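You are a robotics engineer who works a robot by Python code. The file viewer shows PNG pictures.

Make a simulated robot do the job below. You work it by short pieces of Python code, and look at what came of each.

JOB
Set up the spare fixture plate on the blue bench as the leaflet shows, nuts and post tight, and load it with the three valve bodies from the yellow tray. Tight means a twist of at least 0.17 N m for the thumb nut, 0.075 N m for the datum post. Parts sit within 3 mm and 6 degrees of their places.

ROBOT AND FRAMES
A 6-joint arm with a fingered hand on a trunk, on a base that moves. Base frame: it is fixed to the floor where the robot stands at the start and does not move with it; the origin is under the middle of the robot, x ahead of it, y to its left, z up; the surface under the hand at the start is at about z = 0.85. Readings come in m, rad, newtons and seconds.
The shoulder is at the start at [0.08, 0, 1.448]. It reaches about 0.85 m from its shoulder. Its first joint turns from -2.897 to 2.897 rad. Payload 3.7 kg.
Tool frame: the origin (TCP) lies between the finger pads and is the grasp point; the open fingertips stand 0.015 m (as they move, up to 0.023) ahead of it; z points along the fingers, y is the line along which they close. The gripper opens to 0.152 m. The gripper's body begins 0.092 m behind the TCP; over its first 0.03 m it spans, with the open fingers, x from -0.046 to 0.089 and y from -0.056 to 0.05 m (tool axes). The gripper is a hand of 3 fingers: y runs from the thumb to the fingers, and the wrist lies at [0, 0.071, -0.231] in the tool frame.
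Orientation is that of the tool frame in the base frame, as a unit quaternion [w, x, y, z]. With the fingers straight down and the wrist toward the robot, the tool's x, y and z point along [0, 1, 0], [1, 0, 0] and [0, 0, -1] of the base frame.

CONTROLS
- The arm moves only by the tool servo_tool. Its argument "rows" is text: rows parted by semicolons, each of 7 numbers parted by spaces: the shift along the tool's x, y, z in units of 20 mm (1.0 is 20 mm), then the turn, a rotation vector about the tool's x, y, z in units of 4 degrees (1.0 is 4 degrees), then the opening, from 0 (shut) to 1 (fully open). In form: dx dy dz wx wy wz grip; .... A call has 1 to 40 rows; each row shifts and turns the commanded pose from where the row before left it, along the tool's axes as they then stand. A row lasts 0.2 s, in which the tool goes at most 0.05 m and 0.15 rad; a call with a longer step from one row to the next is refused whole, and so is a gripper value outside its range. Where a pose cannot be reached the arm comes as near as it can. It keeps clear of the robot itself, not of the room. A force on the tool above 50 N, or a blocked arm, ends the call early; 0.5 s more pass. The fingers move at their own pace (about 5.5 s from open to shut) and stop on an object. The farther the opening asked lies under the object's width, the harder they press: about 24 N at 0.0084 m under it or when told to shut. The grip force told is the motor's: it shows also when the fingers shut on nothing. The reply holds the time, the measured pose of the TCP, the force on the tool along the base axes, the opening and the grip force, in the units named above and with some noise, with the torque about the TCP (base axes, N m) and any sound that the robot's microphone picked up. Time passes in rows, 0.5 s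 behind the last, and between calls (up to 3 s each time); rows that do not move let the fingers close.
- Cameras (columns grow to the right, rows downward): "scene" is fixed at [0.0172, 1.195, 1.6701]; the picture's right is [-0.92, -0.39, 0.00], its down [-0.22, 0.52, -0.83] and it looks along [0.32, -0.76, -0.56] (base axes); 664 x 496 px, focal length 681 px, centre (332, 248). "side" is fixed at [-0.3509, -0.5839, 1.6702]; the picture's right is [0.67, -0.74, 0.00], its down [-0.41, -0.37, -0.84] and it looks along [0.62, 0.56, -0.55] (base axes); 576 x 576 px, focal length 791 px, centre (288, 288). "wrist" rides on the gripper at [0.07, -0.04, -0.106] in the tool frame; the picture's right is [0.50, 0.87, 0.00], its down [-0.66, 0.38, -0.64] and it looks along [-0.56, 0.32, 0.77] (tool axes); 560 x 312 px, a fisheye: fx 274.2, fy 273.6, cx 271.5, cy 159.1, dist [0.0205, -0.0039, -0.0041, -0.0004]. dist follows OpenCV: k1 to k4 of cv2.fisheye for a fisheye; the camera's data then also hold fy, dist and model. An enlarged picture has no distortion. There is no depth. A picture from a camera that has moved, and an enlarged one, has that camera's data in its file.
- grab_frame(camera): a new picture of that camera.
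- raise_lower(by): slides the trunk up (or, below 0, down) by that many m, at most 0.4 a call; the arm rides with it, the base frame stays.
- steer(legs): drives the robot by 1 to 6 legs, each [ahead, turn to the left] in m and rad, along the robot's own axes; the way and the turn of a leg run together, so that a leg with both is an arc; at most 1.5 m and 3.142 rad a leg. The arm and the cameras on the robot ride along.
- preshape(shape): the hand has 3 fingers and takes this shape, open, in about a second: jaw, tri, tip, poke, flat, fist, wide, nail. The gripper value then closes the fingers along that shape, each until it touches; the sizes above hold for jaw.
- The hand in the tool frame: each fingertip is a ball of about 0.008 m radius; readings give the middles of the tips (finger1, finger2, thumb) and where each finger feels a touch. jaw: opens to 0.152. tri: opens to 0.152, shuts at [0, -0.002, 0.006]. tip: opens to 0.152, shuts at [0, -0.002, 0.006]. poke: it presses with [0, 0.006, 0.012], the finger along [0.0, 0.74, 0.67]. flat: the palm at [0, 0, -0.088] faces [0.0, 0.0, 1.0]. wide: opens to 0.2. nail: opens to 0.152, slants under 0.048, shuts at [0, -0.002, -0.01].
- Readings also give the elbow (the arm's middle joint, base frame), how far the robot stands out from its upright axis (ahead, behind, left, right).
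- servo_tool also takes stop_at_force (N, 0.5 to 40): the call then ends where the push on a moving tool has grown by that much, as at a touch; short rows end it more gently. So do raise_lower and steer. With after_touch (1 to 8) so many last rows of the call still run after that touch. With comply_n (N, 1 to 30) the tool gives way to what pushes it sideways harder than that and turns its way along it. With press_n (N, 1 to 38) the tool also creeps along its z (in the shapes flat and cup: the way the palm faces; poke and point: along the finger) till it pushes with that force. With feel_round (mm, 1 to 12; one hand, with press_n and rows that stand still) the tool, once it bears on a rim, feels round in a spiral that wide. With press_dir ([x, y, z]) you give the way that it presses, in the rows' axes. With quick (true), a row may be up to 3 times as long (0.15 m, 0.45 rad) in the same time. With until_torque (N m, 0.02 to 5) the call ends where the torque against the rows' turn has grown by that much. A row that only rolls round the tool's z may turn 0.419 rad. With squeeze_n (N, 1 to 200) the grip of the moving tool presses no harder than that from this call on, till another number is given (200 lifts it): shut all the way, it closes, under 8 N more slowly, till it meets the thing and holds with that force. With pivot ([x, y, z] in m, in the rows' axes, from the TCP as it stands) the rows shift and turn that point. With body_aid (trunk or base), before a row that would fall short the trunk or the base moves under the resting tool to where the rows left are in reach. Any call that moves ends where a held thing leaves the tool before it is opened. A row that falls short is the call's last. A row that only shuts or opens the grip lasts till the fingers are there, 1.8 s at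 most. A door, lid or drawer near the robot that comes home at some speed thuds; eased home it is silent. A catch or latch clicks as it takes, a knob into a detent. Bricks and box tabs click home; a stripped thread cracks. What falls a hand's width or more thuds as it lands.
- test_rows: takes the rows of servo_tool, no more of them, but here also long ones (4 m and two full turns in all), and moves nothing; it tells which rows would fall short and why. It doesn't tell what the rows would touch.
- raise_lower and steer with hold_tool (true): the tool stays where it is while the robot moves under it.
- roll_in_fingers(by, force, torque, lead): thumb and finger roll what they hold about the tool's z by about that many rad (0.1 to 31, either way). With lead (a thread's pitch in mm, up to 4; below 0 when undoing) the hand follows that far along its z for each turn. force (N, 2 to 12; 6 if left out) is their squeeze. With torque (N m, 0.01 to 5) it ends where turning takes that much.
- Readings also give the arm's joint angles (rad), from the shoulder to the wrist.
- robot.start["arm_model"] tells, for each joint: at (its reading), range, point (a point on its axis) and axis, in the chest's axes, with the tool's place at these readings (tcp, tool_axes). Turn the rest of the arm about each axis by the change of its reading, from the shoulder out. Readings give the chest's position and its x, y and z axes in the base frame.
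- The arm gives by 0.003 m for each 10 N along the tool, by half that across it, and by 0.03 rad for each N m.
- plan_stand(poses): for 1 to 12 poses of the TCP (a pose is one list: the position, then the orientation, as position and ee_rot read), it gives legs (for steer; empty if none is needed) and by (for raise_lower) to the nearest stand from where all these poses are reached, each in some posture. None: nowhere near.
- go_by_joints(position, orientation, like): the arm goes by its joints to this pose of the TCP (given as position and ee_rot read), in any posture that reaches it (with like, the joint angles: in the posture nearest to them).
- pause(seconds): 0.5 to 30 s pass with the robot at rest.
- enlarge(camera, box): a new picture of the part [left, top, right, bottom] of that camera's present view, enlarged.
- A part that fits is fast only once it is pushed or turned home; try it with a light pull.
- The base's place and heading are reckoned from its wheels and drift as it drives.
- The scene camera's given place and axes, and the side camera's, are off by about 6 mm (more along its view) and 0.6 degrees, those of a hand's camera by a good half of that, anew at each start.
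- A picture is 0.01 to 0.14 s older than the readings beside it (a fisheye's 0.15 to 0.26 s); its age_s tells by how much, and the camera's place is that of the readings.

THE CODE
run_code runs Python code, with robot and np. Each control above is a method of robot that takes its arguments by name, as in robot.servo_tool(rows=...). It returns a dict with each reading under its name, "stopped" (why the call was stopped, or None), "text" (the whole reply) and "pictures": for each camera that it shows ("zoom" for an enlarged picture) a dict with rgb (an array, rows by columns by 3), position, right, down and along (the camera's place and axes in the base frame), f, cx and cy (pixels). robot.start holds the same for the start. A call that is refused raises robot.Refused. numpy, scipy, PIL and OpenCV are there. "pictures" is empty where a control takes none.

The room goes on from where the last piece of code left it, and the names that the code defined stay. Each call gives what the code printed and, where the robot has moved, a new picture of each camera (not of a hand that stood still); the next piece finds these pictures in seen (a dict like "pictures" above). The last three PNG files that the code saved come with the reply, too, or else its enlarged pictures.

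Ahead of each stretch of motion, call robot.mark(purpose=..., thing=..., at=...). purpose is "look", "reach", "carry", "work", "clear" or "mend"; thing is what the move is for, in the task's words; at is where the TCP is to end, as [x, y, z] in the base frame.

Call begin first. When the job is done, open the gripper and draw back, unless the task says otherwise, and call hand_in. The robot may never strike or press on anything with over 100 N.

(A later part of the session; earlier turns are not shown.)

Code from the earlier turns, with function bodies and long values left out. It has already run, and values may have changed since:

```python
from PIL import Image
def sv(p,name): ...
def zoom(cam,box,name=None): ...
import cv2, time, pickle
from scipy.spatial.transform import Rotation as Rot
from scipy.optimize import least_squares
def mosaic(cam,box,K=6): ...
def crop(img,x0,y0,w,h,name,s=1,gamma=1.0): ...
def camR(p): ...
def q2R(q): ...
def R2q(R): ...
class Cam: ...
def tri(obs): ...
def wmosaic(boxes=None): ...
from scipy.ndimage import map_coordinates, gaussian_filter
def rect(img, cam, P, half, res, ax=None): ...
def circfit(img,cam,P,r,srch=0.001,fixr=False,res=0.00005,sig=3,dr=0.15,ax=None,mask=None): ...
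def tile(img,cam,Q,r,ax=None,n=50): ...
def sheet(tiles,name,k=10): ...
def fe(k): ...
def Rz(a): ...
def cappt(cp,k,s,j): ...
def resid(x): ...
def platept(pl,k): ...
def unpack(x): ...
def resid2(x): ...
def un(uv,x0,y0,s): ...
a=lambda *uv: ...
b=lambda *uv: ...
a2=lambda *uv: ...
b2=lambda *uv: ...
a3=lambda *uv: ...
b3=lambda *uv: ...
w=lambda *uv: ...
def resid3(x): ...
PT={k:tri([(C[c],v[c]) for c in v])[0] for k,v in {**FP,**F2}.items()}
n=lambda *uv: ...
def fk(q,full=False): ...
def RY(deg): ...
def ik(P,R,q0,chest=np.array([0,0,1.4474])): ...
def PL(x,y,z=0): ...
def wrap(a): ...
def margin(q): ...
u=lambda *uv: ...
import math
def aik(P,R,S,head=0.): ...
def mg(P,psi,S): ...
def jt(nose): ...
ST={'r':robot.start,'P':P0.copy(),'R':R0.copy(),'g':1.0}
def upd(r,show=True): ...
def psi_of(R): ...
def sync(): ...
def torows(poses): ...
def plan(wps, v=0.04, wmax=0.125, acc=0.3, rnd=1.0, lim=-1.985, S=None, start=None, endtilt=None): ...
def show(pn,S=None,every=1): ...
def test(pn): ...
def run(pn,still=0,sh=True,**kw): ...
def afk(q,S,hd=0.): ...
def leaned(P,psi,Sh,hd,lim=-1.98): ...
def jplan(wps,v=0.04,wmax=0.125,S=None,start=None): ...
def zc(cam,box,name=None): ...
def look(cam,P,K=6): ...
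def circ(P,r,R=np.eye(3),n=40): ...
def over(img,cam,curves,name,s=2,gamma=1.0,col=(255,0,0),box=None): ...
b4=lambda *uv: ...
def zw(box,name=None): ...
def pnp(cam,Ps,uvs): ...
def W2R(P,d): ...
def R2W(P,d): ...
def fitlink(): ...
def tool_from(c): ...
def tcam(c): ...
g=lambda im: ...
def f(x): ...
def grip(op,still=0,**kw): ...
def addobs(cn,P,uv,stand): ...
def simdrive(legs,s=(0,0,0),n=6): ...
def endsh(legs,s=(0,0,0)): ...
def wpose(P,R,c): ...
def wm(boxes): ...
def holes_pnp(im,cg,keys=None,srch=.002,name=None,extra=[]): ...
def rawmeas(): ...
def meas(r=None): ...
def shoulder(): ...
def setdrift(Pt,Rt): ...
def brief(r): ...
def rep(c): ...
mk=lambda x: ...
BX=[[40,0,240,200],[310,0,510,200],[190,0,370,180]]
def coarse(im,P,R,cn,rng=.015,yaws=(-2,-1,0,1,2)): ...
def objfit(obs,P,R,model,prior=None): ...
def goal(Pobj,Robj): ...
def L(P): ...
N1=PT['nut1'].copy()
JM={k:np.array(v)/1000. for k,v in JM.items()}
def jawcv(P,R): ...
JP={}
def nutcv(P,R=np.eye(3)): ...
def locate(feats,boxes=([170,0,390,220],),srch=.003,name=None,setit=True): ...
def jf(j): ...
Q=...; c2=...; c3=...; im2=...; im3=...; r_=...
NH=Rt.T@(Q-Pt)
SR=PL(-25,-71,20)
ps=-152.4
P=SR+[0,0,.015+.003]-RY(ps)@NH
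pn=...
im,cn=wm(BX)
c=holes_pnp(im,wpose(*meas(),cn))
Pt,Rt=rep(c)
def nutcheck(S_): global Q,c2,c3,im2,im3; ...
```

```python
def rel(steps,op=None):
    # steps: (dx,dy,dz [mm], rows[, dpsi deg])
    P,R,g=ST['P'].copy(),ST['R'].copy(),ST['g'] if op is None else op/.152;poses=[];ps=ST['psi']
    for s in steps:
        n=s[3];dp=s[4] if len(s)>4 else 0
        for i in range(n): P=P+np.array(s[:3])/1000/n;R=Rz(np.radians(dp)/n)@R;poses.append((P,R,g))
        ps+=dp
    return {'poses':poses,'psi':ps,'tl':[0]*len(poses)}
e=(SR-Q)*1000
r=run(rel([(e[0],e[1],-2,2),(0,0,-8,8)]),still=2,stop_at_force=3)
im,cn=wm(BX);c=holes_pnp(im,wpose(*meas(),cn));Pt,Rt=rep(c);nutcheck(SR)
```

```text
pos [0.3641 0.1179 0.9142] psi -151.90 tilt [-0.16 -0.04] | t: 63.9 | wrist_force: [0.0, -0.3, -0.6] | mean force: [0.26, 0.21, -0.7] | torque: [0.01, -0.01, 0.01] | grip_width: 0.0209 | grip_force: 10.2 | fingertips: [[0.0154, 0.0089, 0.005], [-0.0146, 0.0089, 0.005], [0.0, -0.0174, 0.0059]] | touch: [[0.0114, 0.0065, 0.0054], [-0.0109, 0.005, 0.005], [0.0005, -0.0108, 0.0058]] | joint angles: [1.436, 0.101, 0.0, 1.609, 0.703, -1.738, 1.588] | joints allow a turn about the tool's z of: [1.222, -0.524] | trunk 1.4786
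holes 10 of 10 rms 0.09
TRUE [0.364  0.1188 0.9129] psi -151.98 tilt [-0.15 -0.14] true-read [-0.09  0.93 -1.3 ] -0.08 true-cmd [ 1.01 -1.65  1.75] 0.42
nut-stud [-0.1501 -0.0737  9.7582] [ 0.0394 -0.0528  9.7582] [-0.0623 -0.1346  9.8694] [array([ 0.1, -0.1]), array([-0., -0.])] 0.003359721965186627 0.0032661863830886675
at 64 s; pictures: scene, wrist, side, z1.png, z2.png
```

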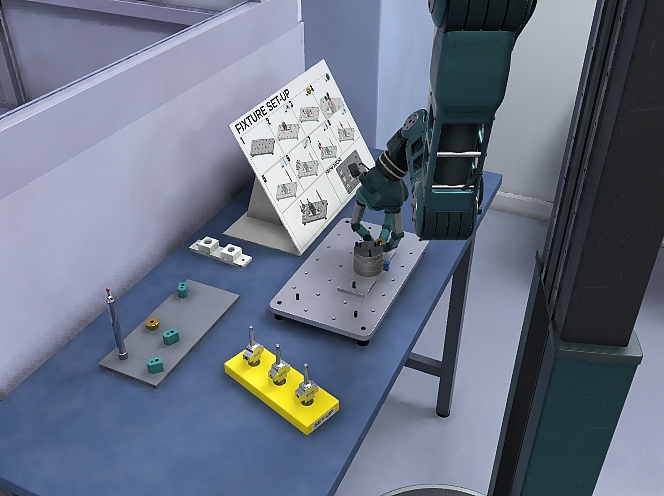

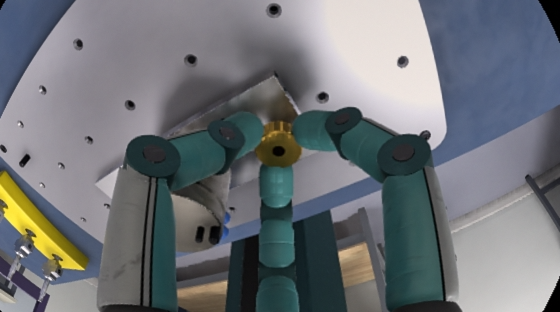

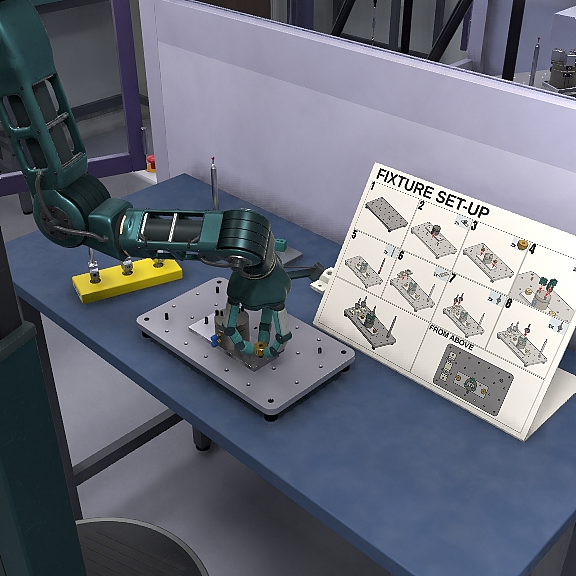

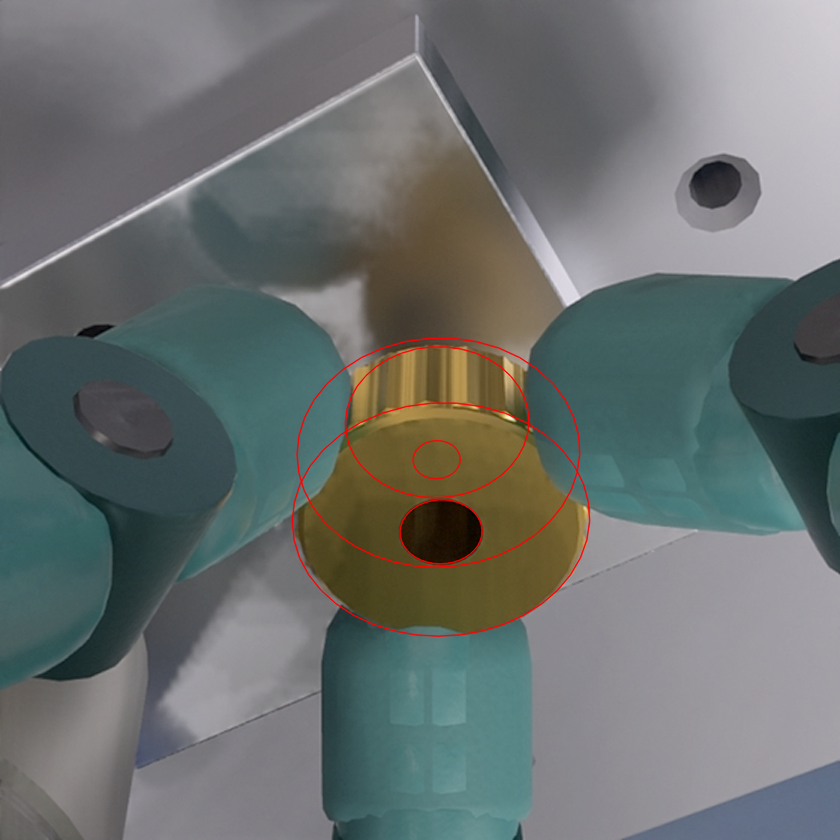

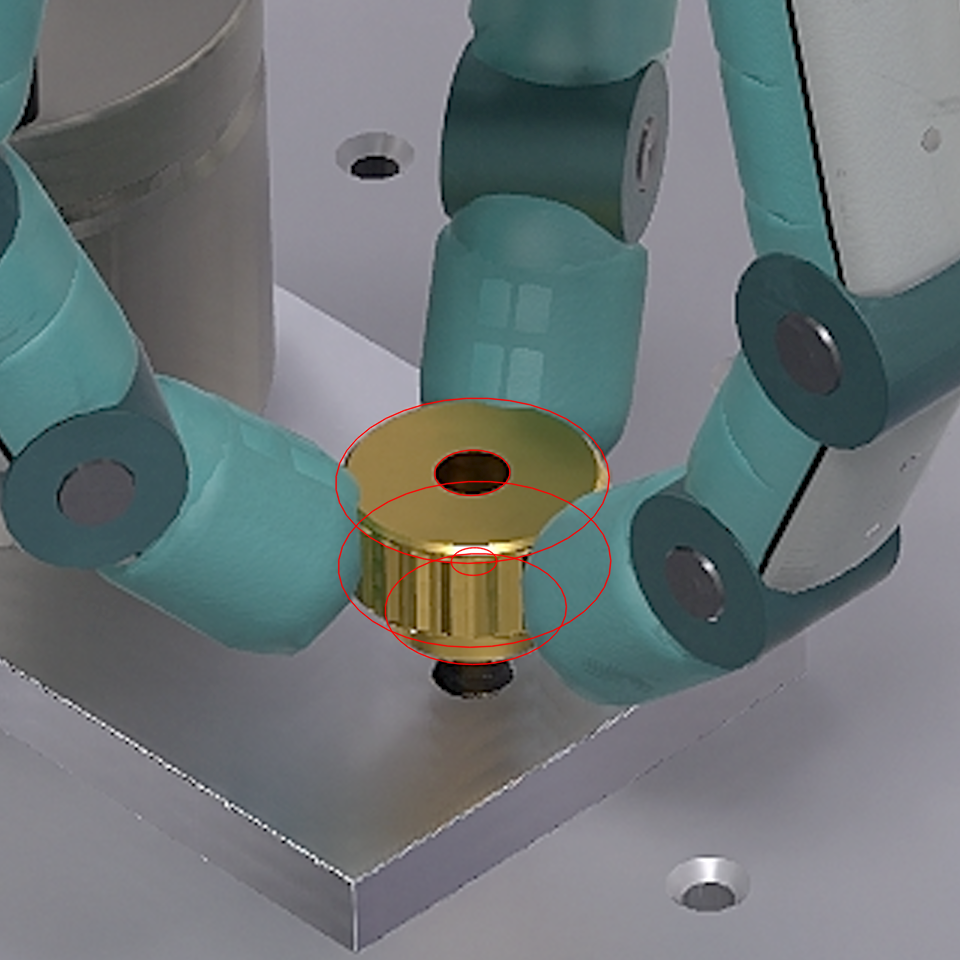

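```python
r=run(rel([(0,0,-8,10)]),still=2,stop_at_force=3)
im,cn=wm(BX);c=holes_pnp(im,wpose(*meas(),cn));Pt,Rt=rep(c);nutcheck(SR)
```

```text
pos [0.3641 0.1188 0.9099] psi -151.90 tilt [-0.16 -0.04] | t: 65.7 | wrist_force: [-0.7, -0.2, 0.5] | torque: [0.03, -0.01, -0.01] | grip_width: 0.0209 | grip_force: 9.9 | fingertips: [[0.0154, 0.0089, 0.005], [-0.0146, 0.0089, 0.005], [-0.0002, -0.0167, 0.0061]] | touch: [[0.0111, 0.006, 0.0054], [-0.0109, 0.0061, 0.0055], [0.0002, -0.0107, 0.0056]] | joint angles: [1.435, 0.101, 0.0, 1.597, 0.703, -1.73, 1.583] | joints allow a turn about the tool's z of: [1.222, -0.524] | stopped in row 7: the force on the tool changed by as much as was asked; the commanded pose now lies on the row's line, as far along as the tool got | trunk 1.4785
STOPPED stopped in row 7: the force on the tool changed by as much as was asked; the commanded pose now lies on the row's line, as far along as the tool got
holes 10 of 10 rms 0.11
TRUE [0.3643 0.1192 0.9099] psi -151.99 tilt [-0.12 -0.16] true-read [0.2  0.38 0.02] -0.09 true-cmd [0.2  0.38 0.02] -0.09
nut-stud [-0.064   0.0941  6.7773] [0.1429 0.1436 6.7773] [0.0273 0.0379 6.9015] [array([ 0. , -0.1]), array([-0., -0.])] 0.0033354548746897038 0.0033208546062835852
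at 66 s; pictures: scene, wrist, side, z1.png, z2.png
```

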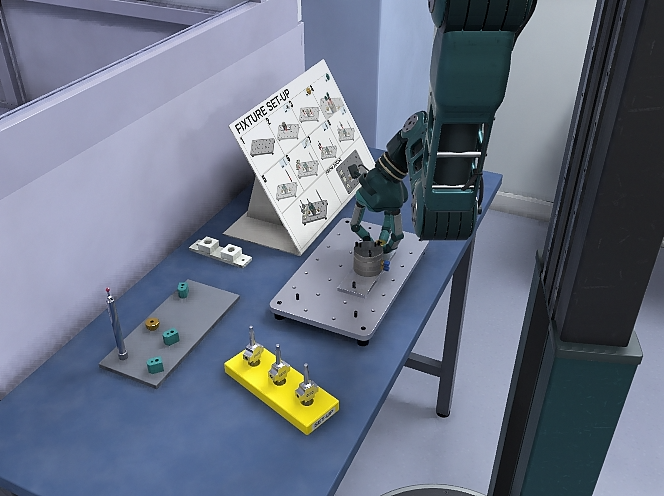

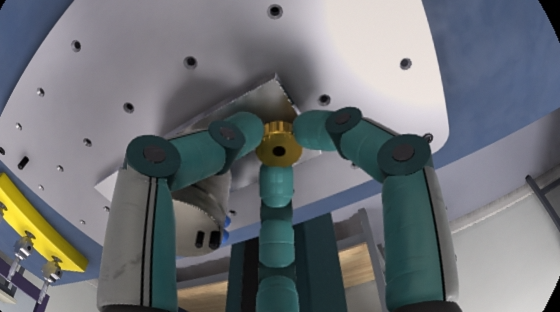

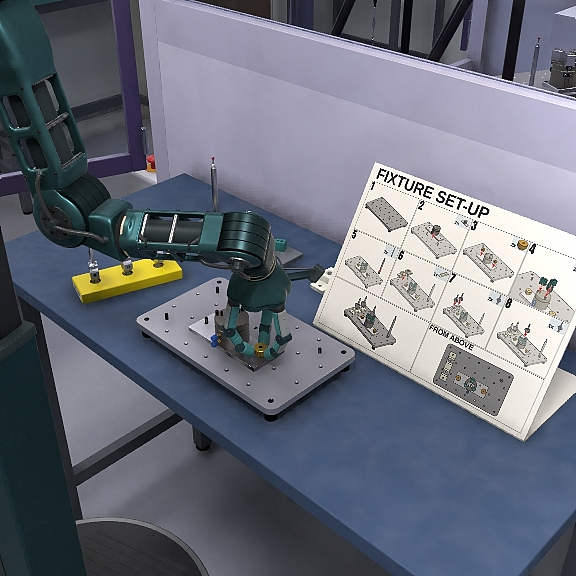

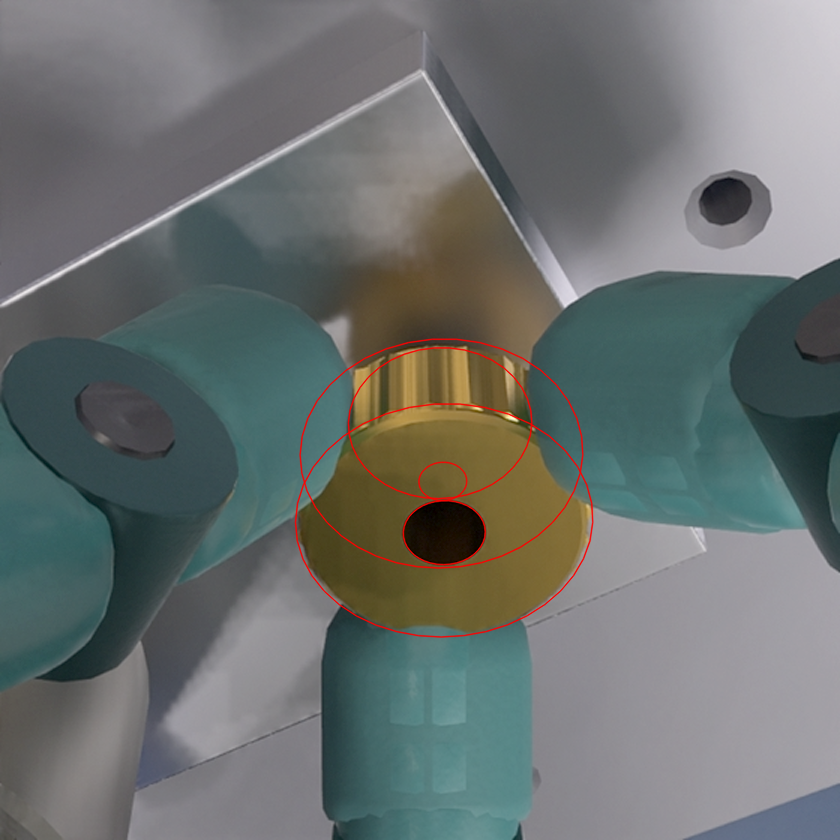

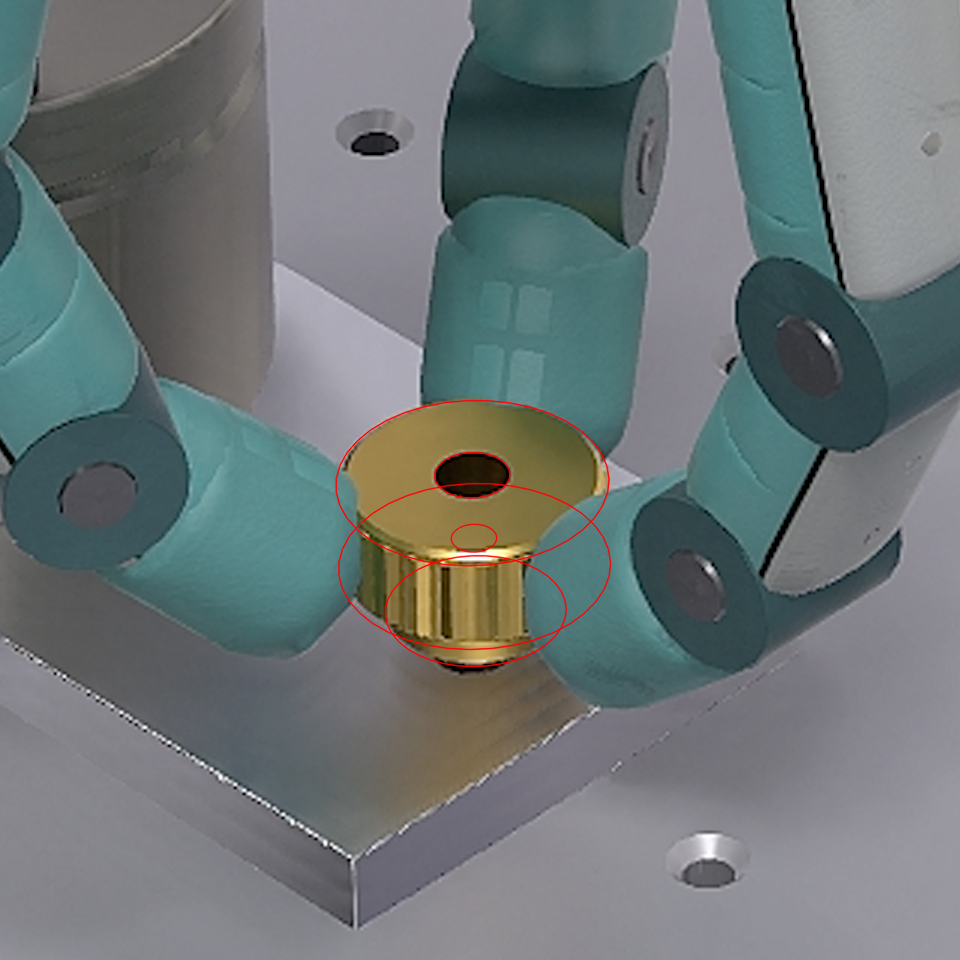

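```python
robot.mark(purpose='work',thing='thumb nut',at=L(Pt-[0,0,.004]))
r=upd(robot.roll_in_fingers(by=0.35,force=6,torque=0.22,lead=1.0),'full')
im,cn=wm(BX);c=holes_pnp(im,wpose(*meas(),cn));Pt,Rt=rep(c);nutcheck(SR)
```

```text
t: 69.6
position: [0.3716, 0.1094, 0.9099]
ee_rot: [0.001, 0.752, -0.659, 0.0]
wrist_force: [0.0, 0.5, 0.3]
mean force: [0.93, -0.17, 0.1]
torque: [-0.02, 0.01, -0.01]
grip_width: 0.0321
grip_force: 0.0
shape: tip
fingertips: [[0.0201, 0.0115, 0.0058], [-0.0193, 0.0116, 0.0054], [0.0002, -0.0246, 0.0052]]
joint angles: [1.429, 0.026, 0.0, 1.688, 0.668, -1.511, 1.866]
elbow: [0.1986, 0.3418, 1.1362]
trunk travel left (down, up): [-0.839, 0.001]
robot x, y, heading: [0.1035, 0.3671, 0.256]
stands out: [0.268, 0.268, 0.304, 0.414]
chest position: [0.1039, 0.364, 1.4786]
chest axes: [[0.9669, 0.2551, 0.0], [-0.2551, 0.9669, 0.0001], [0.0, -0.0001, 1.0]]
fingers rolled: 0.349
strokes: 1
holes 7 of 7 rms 0.06
TRUE [0.3639 0.1188 0.9098] psi -172.28 tilt [-0.09 -0.24] true-read [ 0.2   0.36 -0.06] 0.07 true-cmd [-0.2   0.06 -0.06] -20.38
nut-stud [-0.0518  0.0774  6.7033] [0.1712 0.1768 6.7033] [0.0177 0.0066 6.8581] [array([-0.1,  0.2]), array([0.1, 0.1])] 0.003328633114124091 0.003305479449293328
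at 70 s; pictures: scene, wrist, side, z1.png, z2.png
```

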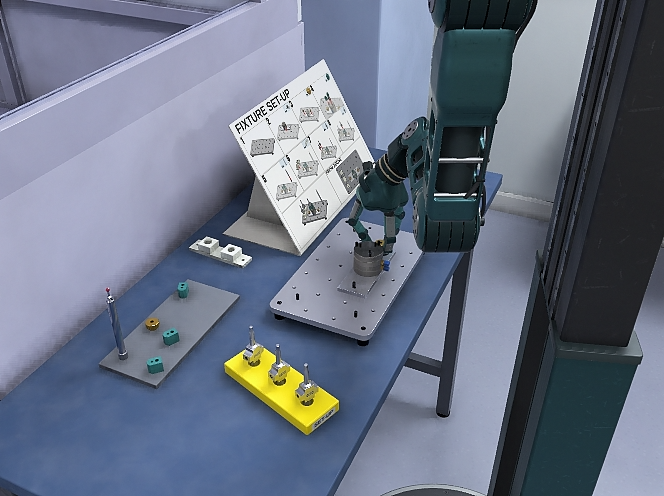

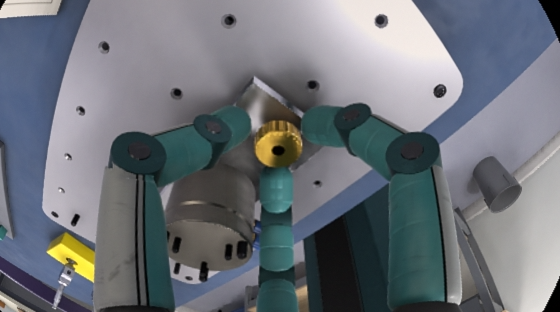

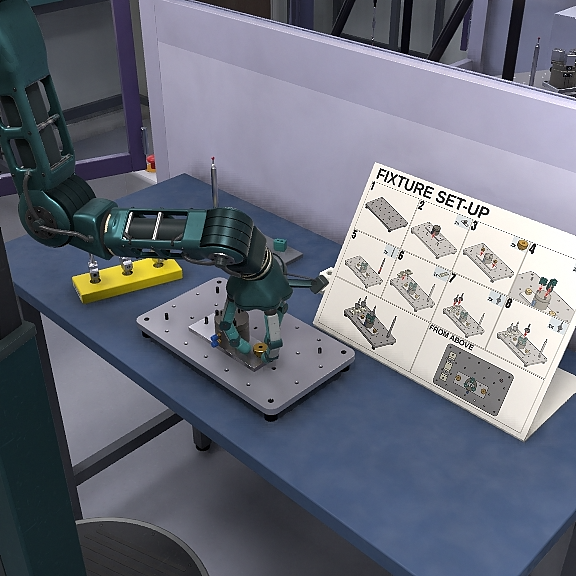

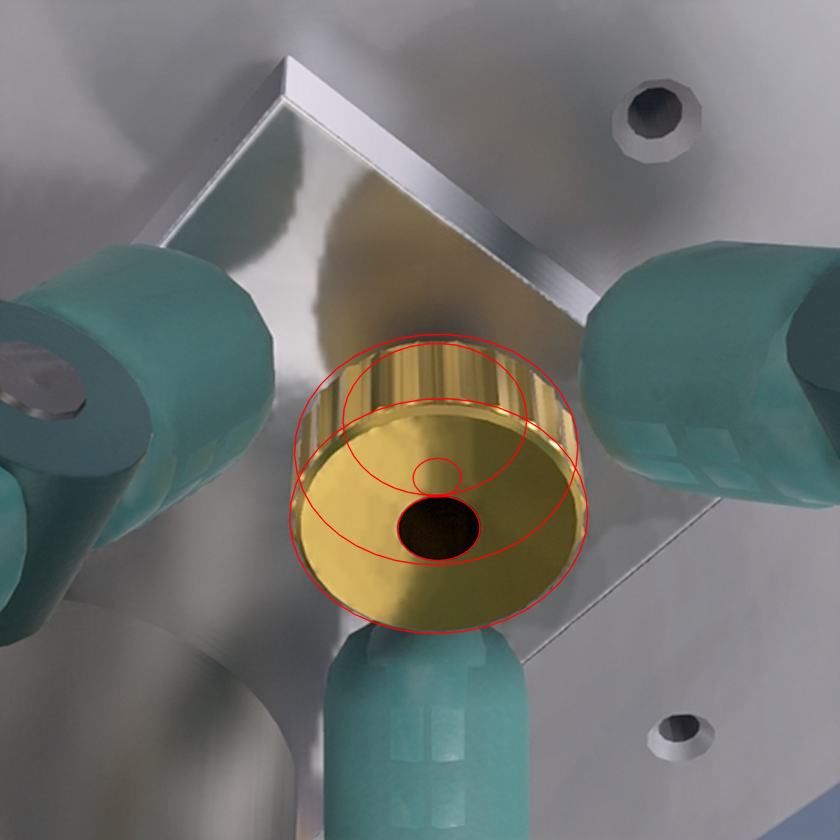

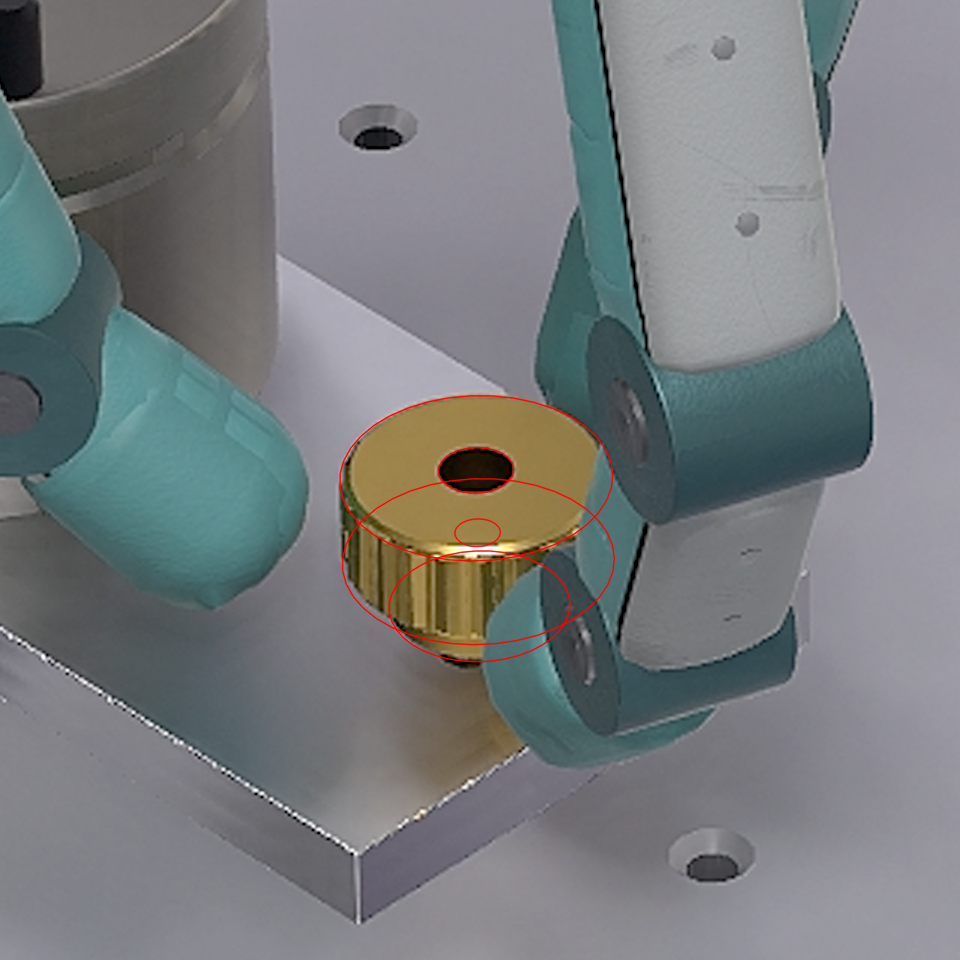

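```python
ST['P'],ST['R'],ST['g'],ST['psi']=Pt,Rt,0.032/.152,psi_of(Rt)
TH=np.array([0,-.024,.006])
eth=Rt@np.array([0,-1.,0]);eth[2]=0
d=(SR+eth*.007-(Pt+Rt@TH))*1000;print(d)
robot.mark(purpose='work',thing='thumb nut',at=L(Pt+[d[0]/1000,d[1]/1000,.009]))
r=run(rel([(0,0,9,2),(d[0]*.3,d[1]*.3,6,1),(d[0]*.5,d[1]*.5,1.5,1),(d[0]*.2,d[1]*.2,-1.5,1)]))
r=run(rel([(0,0,0,5)]),press_n=3,sh='full')
im,cn=wm(BX);c=holes_pnp(im,wpose(*meas(),cn));Pt,Rt=rep(c)
print(r.get('touch'))
im2,c2=zw([170,50,320,200]);c2=wpose(Pt,Rt,c2);over(im2,c2,nutcv(Q),'z1.png',1.5,.7)
im3,c3=look('side',Q);over(im3,c3,nutcv(Q),'z2.png',2,.7)
```

```text
[-17.4171  -2.8669  -1.7918]
pos [0.3466 0.1167 0.926 ] psi -172.51 tilt [ 0.01 -0.16] | t: 70.9 | wrist_force: [0.9, 1.4, -0.5] | torque: [-0.01, 0.02, 0.0] | grip_width: 0.0329 | grip_force: 0.0 | fingertips: [[0.0213, 0.0116, 0.0058], [-0.0212, 0.0117, 0.0065], [0.0002, -0.0246, 0.0052]] | joint angles: [1.487, 0.016, 0.0, 1.758, 0.679, -1.59, 1.859] | joints allow a turn about the tool's z of: [1.047, -0.698] | trunk 1.4786
t: 72.1
position: [0.3554, 0.107, 0.9249]
ee_rot: [0.0, 0.753, -0.658, 0.002]
wrist_force: [0.2, 1.1, 4.3]
mean force: [0.15, 0.19, 2.41]
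torque: [0.03, -0.11, 0.0]
grip_width: 0.033
grip_force: 0.1
shape: tip
fingertips: [[0.0213, 0.0116, 0.0058], [-0.0212, 0.0117, 0.0065], [0.0002, -0.0246, 0.0052]]
touch: [-, -, [-0.0003, -0.0256, 0.0146]]
joint angles: [1.487, 0.016, 0.0, 1.751, 0.682, -1.585, 1.854]
elbow: [0.1956, 0.3492, 1.1393]
joints allow a turn about the tool's z of: [1.047, -0.698]
trunk travel left (down, up): [-0.839, 0.001]
robot x, y, heading: [0.1035, 0.3671, 0.256]
stands out: [0.268, 0.268, 0.304, 0.412]
chest position: [0.1037, 0.3645, 1.4786]
chest axes: [[0.9669, 0.2552, 0.0001], [-0.2552, 0.9669, -0.0003], [-0.0002, 0.0003, 1.0]]
holes 10 of 10 rms 0.09
TRUE [0.3473 0.1165 0.9234] psi -172.22 tilt [ 0.11 -0.31] true-read [-0.16  0.41 -1.52] -0.03 true-cmd [ 0.86  0.48 -1.46] 0.06
[None, None, [-0.0003, -0.0256, 0.0146]]
at 72 s; pictures: scene, wrist, side, z1.png, z2.png
```

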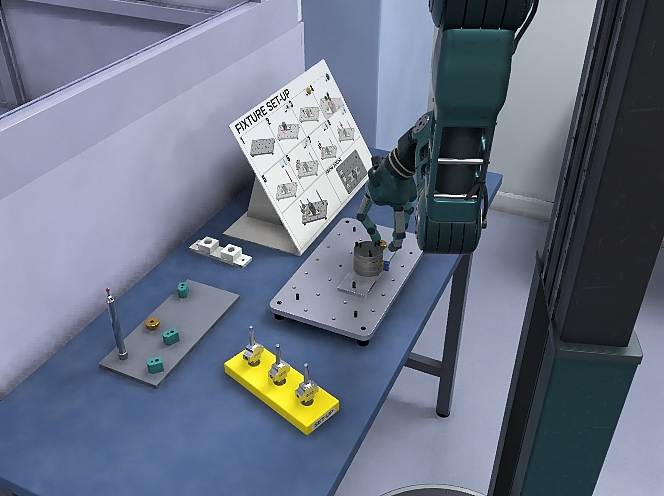

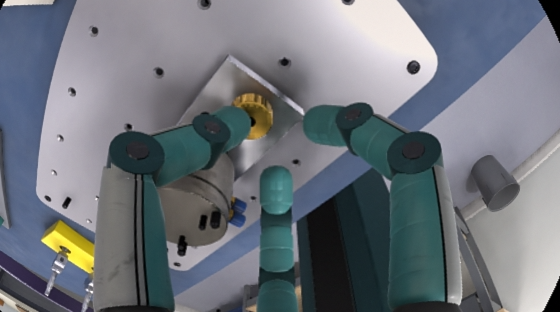

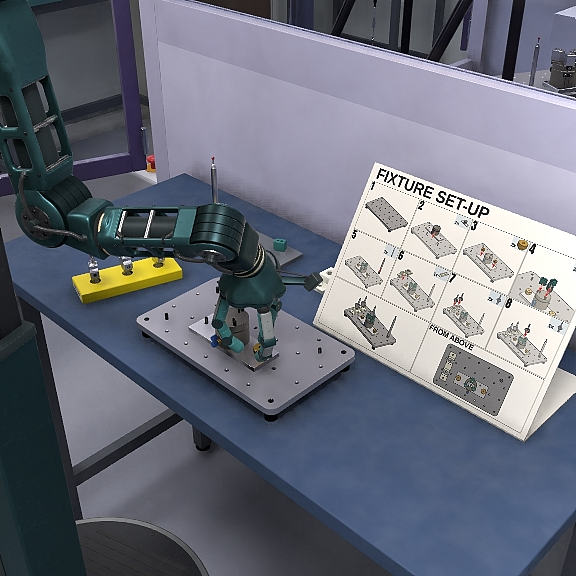

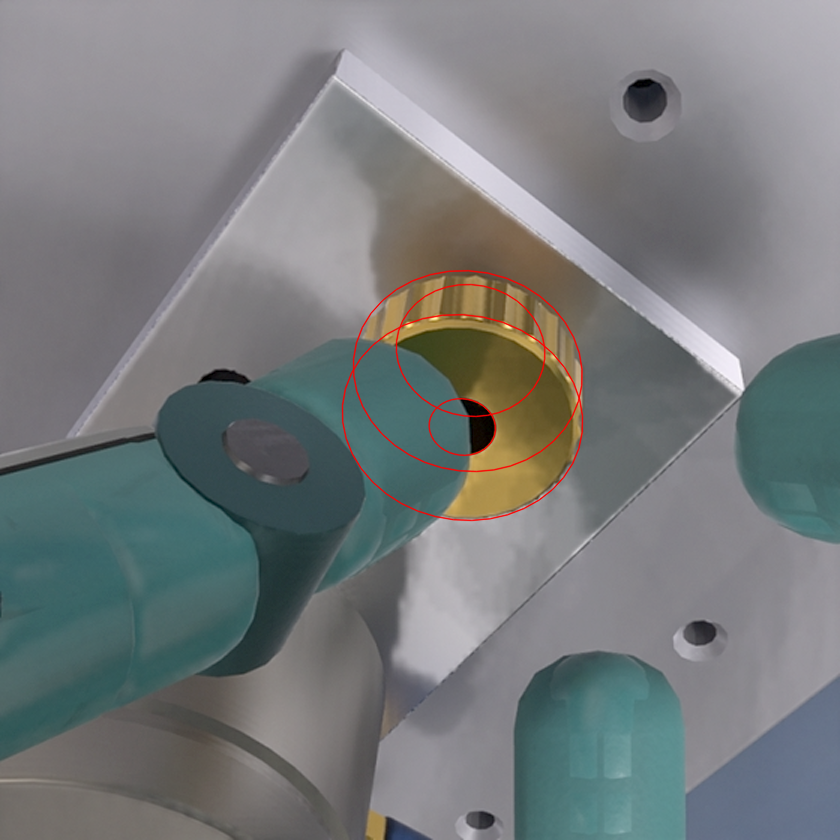

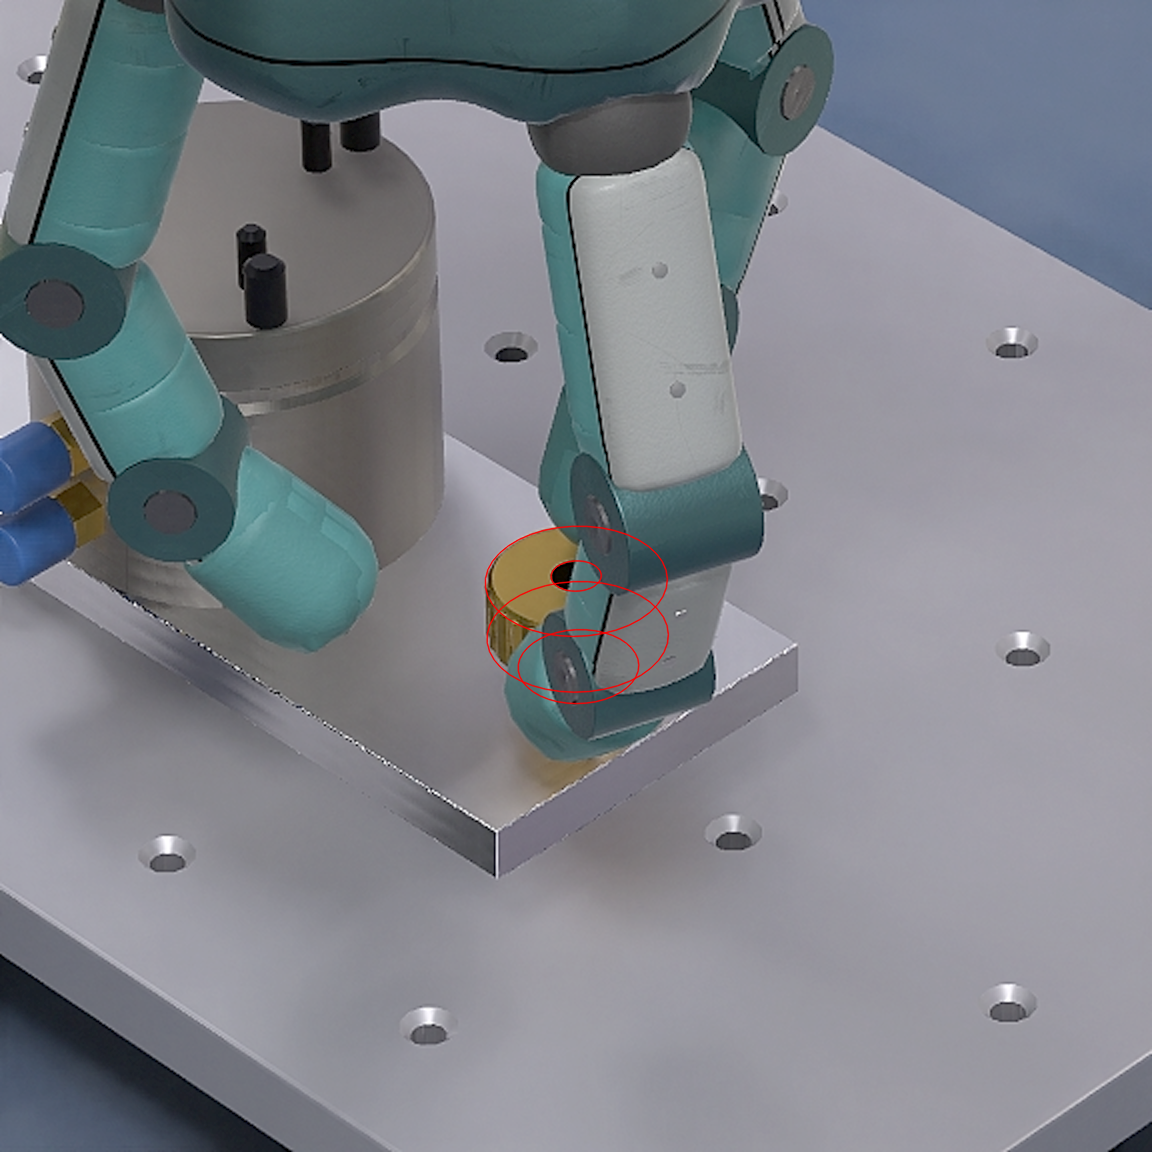

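```python
def crank(S_,tp,turns,rad=.0085,n=12,pitch=0.7,**kw):
    c0=Pt+Rt@tp;v=(c0-S_)[:2];a0=math.atan2(v[1],v[0]);steps=[];prev=v
    for i in range(1,int(round(turns*n))+1):
        a_=a0-2*np.pi*i/n;p=rad*np.array([math.cos(a_),math.sin(a_)]);steps.append((*((p-prev)*1000),-pitch/n,1));prev=p
    return run(rel(steps),**kw)
def nutz(S_,name='z1.png'):
    # height of the nut's top over the stud's top, from its far rim in the wrist picture
    global Pt,Rt,im2,c2
    im,cn=wm(BX);c=holes_pnp(im,wpose(*meas(),cn));Pt,Rt=rep(c)
    im2,c2=zw([190,40,350,200]);c2=wpose(Pt,Rt,c2)
    I=gaussian_filter(im2.astype(float)[...,0]-im2[...,2],0.8);best=[]
    az=math.atan2(*(S_-c2.C)[[1,0]]);t=az+np.linspace(-1.2,1.2,60);e=np.c_[np.cos(t),np.sin(t),0*t]
    for z in np.arange(.001,.010,.00005):
        f=lambda r_:map_coordinates(I,c2.proj(S_+[0,0,z]+e*r_).T[::-1],order=1)
        best.append((np.clip(f(.0113-.00015)-f(.0113+.00015),0,40).mean(),z))
    s,z=max(best);print('nut top over stud %.2f mm'%(z*1000),round(s,1))
    over(im2,c2,[circ(S_+[0,0,z],.0113),circ(S_+[0,0,z],.0033)],name,1.5,.7);return z
nutz(SR,'z2.png')
TP=np.array([0,-.0256,.0146])
r=crank(SR,TP,1,press_n=3,still=1)
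nutz(SR)
```

```text
holes 10 of 10 rms 0.10
TRUE [0.3473 0.1165 0.9234] psi -172.22 tilt [ 0.11 -0.31] true-read [-0.16  0.41 -1.51] -0.03 true-cmd [ 0.86  0.48 -1.46] 0.06
nut top over stud 6.65 mm 18.5
pos [0.3431 0.1171 0.9241] psi -172.19 tilt [0.08 0.09] | t: 75.0 | wrist_force: [-2.0, 1.3, 3.9] | torque: [-0.01, -0.06, 0.04] | grip_width: 0.033 | grip_force: 0.1 | fingertips: [[0.0213, 0.0116, 0.0058], [-0.0212, 0.0117, 0.0065], [-0.0007, -0.0234, 0.0054]] | touch: [-, -, [0.0001, -0.0254, 0.0148]] | joint angles: [1.491, 0.014, 0.0, 1.752, 0.681, -1.592, 1.852] | joints allow a turn about the tool's z of: [1.047, -0.698] | trunk 1.4781
holes 10 of 10 rms 0.09
TRUE [0.3446 0.1187 0.9233] psi -172.21 tilt [-0.02 -0.14] true-read [ 1.5   1.58 -0.8 ] -0.02 true-cmd [-0.84  2.92 -0.84] 0.07
nut top over stud 6.65 mm 11.3
at 75 s; pictures: scene, wrist, side, z2.png, z1.png
```

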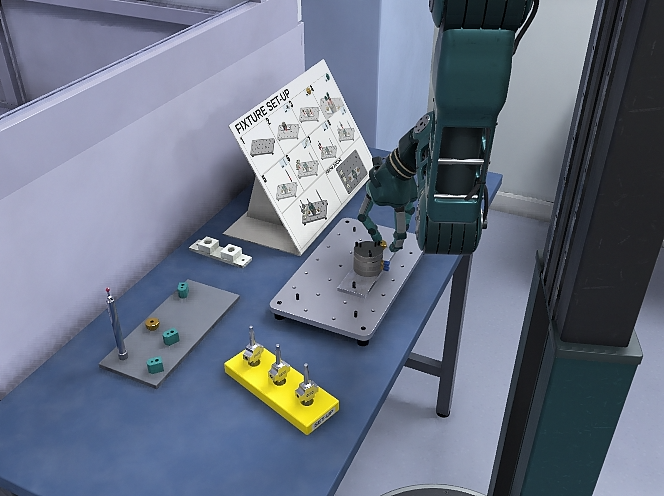

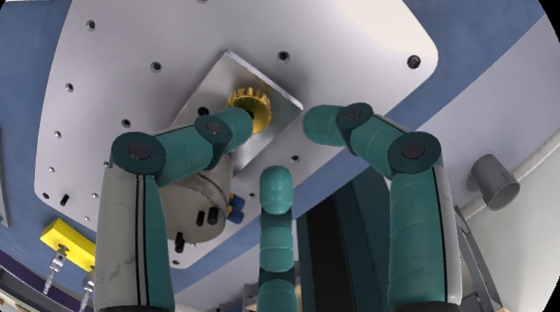

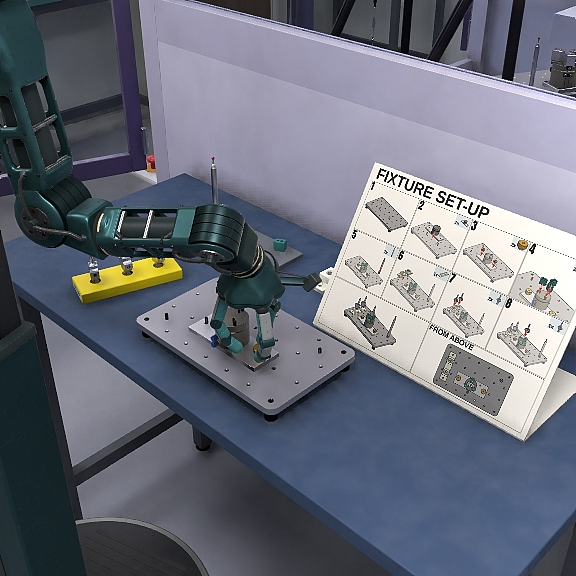

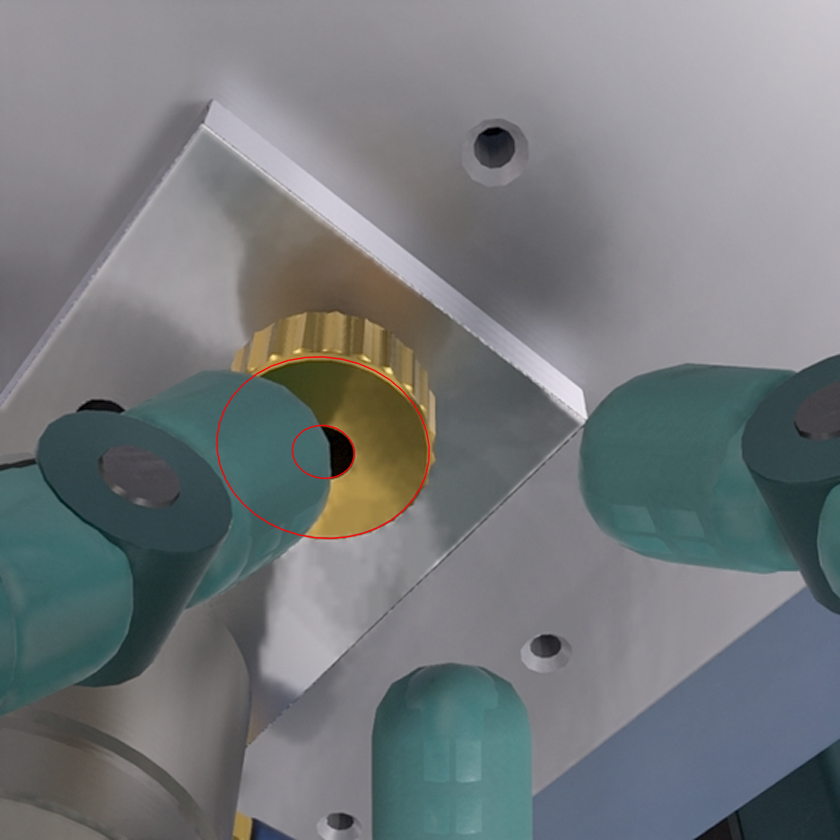

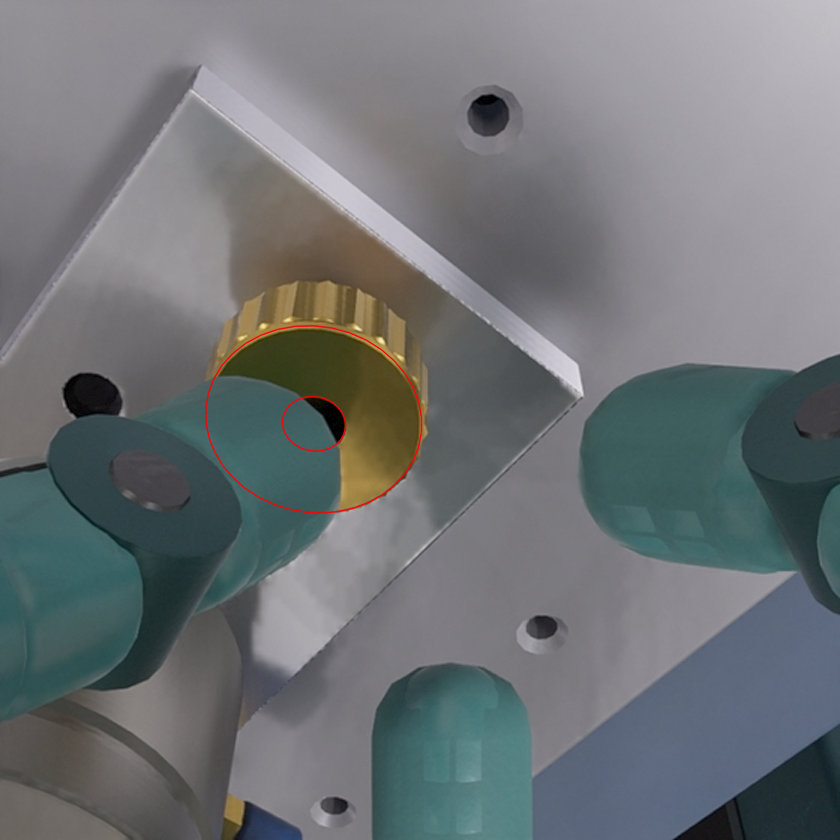

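```python
def flutes(S_,z):
    global Pt,Rt
    im,cn=wm(BX);c=holes_pnp(im,wpose(*meas(),cn));Pt,Rt=tool_from(c)
    q=(S_+[0,0,z-.003]-c.C)@c.R;th=math.atan2(math.hypot(q[0],q[1]),q[2]);u_=np.array([271.5,159.1])+274*th*q[:2]/math.hypot(q[0],q[1])
    im2,c2=zw([float(u_[0]-45),float(u_[1]-45),float(u_[0]+45),float(u_[1]+45)]);c2=wpose(Pt,Rt,c2)
    t=np.radians(np.arange(AZ-70,AZ+70,.125));zz=np.arange(.001,-.011,-.0001)
    Qs=S_+np.stack([.0118*np.cos(t)[None]+0*zz[:,None],.0118*np.sin(t)[None]+0*zz[:,None],z+zz[:,None]+0*t[None]],-1)
    uv=c2.proj(Qs).astype(np.float32);print('contact',((Pt+Rt@TP-S_)*1000).round(1))
    return cv2.remap(im2,uv[...,0],uv[...,1],cv2.INTER_CUBIC)
AZ=-65
strips=[flutes(SR,.00675)]
for i in range(2):
    a_=np.radians(10-90-10*i);r=run(rel([(1.5*math.cos(a_),1.5*math.sin(a_),0,1)]),press_n=3,still=1);strips.append(flutes(SR,.00675))
Image.fromarray(np.vstack(strips)).save('z1.png')
```

```text
holes 10 of 10 rms 0.08
contact [6.6 3.9 6.7]
pos [0.3456 0.1155 0.9245] psi -172.19 tilt [0.16 0.01] | t: 75.6 | wrist_force: [-2.6, 1.1, 5.1] | torque: [0.06, -0.05, 0.02] | grip_width: 0.0331 | grip_force: 0.0 | fingertips: [[0.0213, 0.0116, 0.0058], [-0.0212, 0.0117, 0.0065], [0.0002, -0.0237, 0.0062]] | touch: [-, -, [0.0001, -0.0263, 0.0147]] | joint angles: [1.492, 0.017, 0.0, 1.751, 0.682, -1.592, 1.852] | joints allow a turn about the tool's z of: [1.047, -0.698] | trunk 1.4781
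holes 10 of 10 rms 0.09
contact [7.  2.1 7. ]
pos [0.3454 0.1134 0.9253] psi -172.19 tilt [0.16 0.01] | t: 76.5 | wrist_force: [-1.5, 1.1, 4.4] | torque: [0.02, -0.08, 0.0] | grip_width: 0.0324 | grip_force: 0.1 | fingertips: [[0.0213, 0.0116, 0.0058], [-0.0212, 0.0117, 0.0065], [-0.0008, -0.0256, 0.0064]] | touch: [-, -, [-0.0013, -0.0276, 0.0164]] | joint angles: [1.492, 0.023, 0.0, 1.745, 0.682, -1.593, 1.852] | joints allow a turn about the tool's z of: [1.047, -0.698] | trunk 1.4780
holes 8 of 8 rms 0.08
contact [ 7.9 -0.4  7.8]
at 77 s; pictures: scene, wrist, side, z1.png
```

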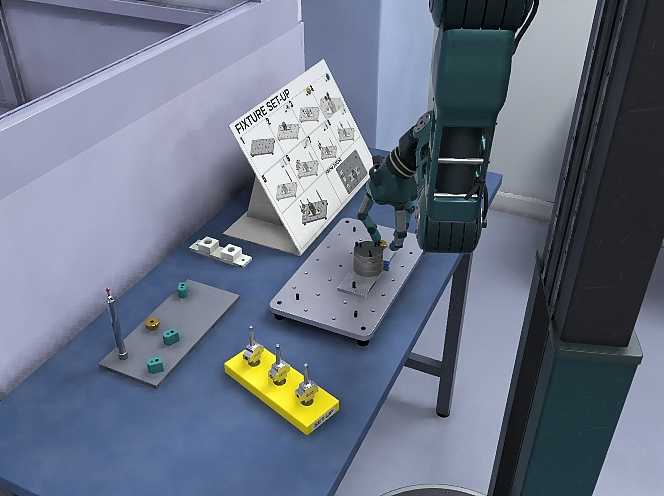

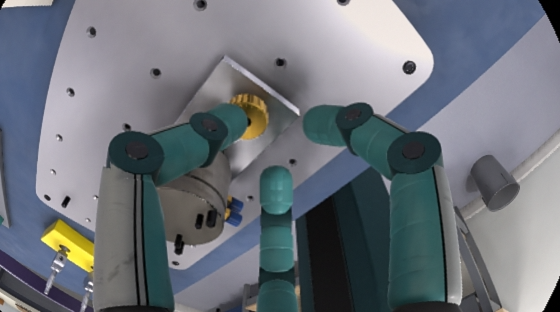

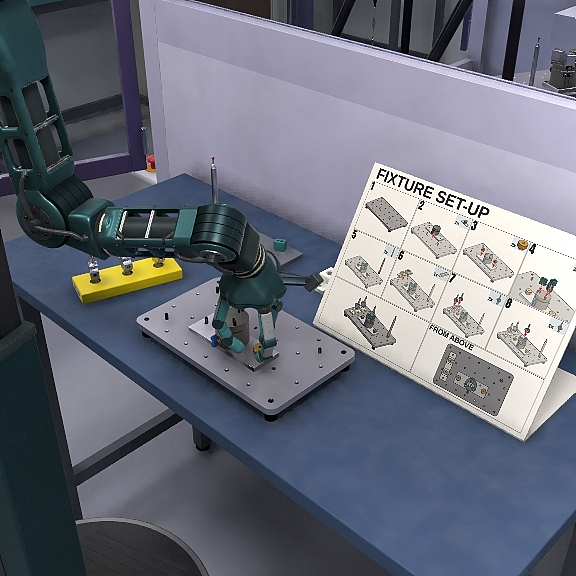

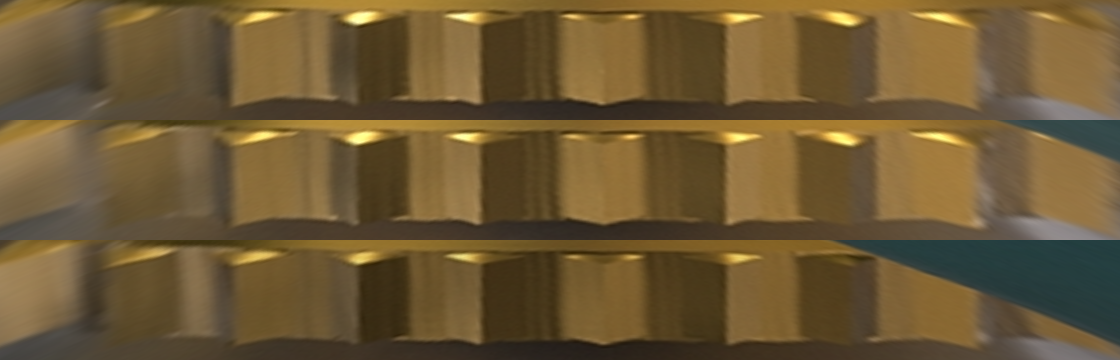

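```python
r=run(rel([(0,0,0,2)]),press_n=9)
r=crank(SR,TP,1,rad=.009,n=14,press_n=9,still=1)
z=nutz(SR);strips.append(flutes(SR,z+.0001));Image.fromarray(np.vstack(strips)).save('z2.png')
```

```text
pos [0.3465 0.1134 0.9235] psi -172.19 tilt [ 0.33 -0.14] | t: 77.1 | wrist_force: [0.1, 1.7, 5.7] | mean force: [-0.13, 2.05, 6.04] | torque: [0.03, -0.15, 0.03] | grip_width: 0.0315 | grip_force: 0.0 | fingertips: [[0.0213, 0.0116, 0.0058], [-0.0212, 0.0117, 0.0065], [0.0003, -0.0241, 0.0079]] | touch: [-, -, [-0.0015, -0.0265, 0.0159]] | joint angles: [1.491, 0.024, 0.0, 1.742, 0.686, -1.588, 1.848] | joints allow a turn about the tool's z of: [1.047, -0.698] | trunk 1.4784
pos [0.3426 0.1171 0.9234] psi -171.94 tilt [0.15 0.17] | t: 80.6 | wrist_force: [-7.4, 6.6, 12.6] | torque: [0.06, -0.22, 0.13] | grip_width: 0.0319 | grip_force: 0.1 | fingertips: [[0.0213, 0.0116, 0.0058], [-0.0212, 0.0117, 0.0065], [-0.0004, -0.0206, 0.0046]] | touch: [-, -, [0.0009, -0.0236, 0.0141]] | joint angles: [1.494, 0.021, 0.0, 1.737, 0.686, -1.593, 1.845] | joints allow a turn about the tool's z of: [1.047, -0.698] | trunk 1.4773
holes 10 of 10 rms 0.09
TRUE [0.344  0.1179 0.9219] psi -171.99 tilt [0.13 0.13] true-read [ 1.47  0.77 -1.49] -0.05 true-cmd [-2.7   5.14 -1.54] 0.29
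nut top over stud 6.35 mm 8.5
holes 10 of 10 rms 0.10
contact [6.1 3.3 5.4]
at 81 s; pictures: scene, wrist, side, z1.png, z2.png
```

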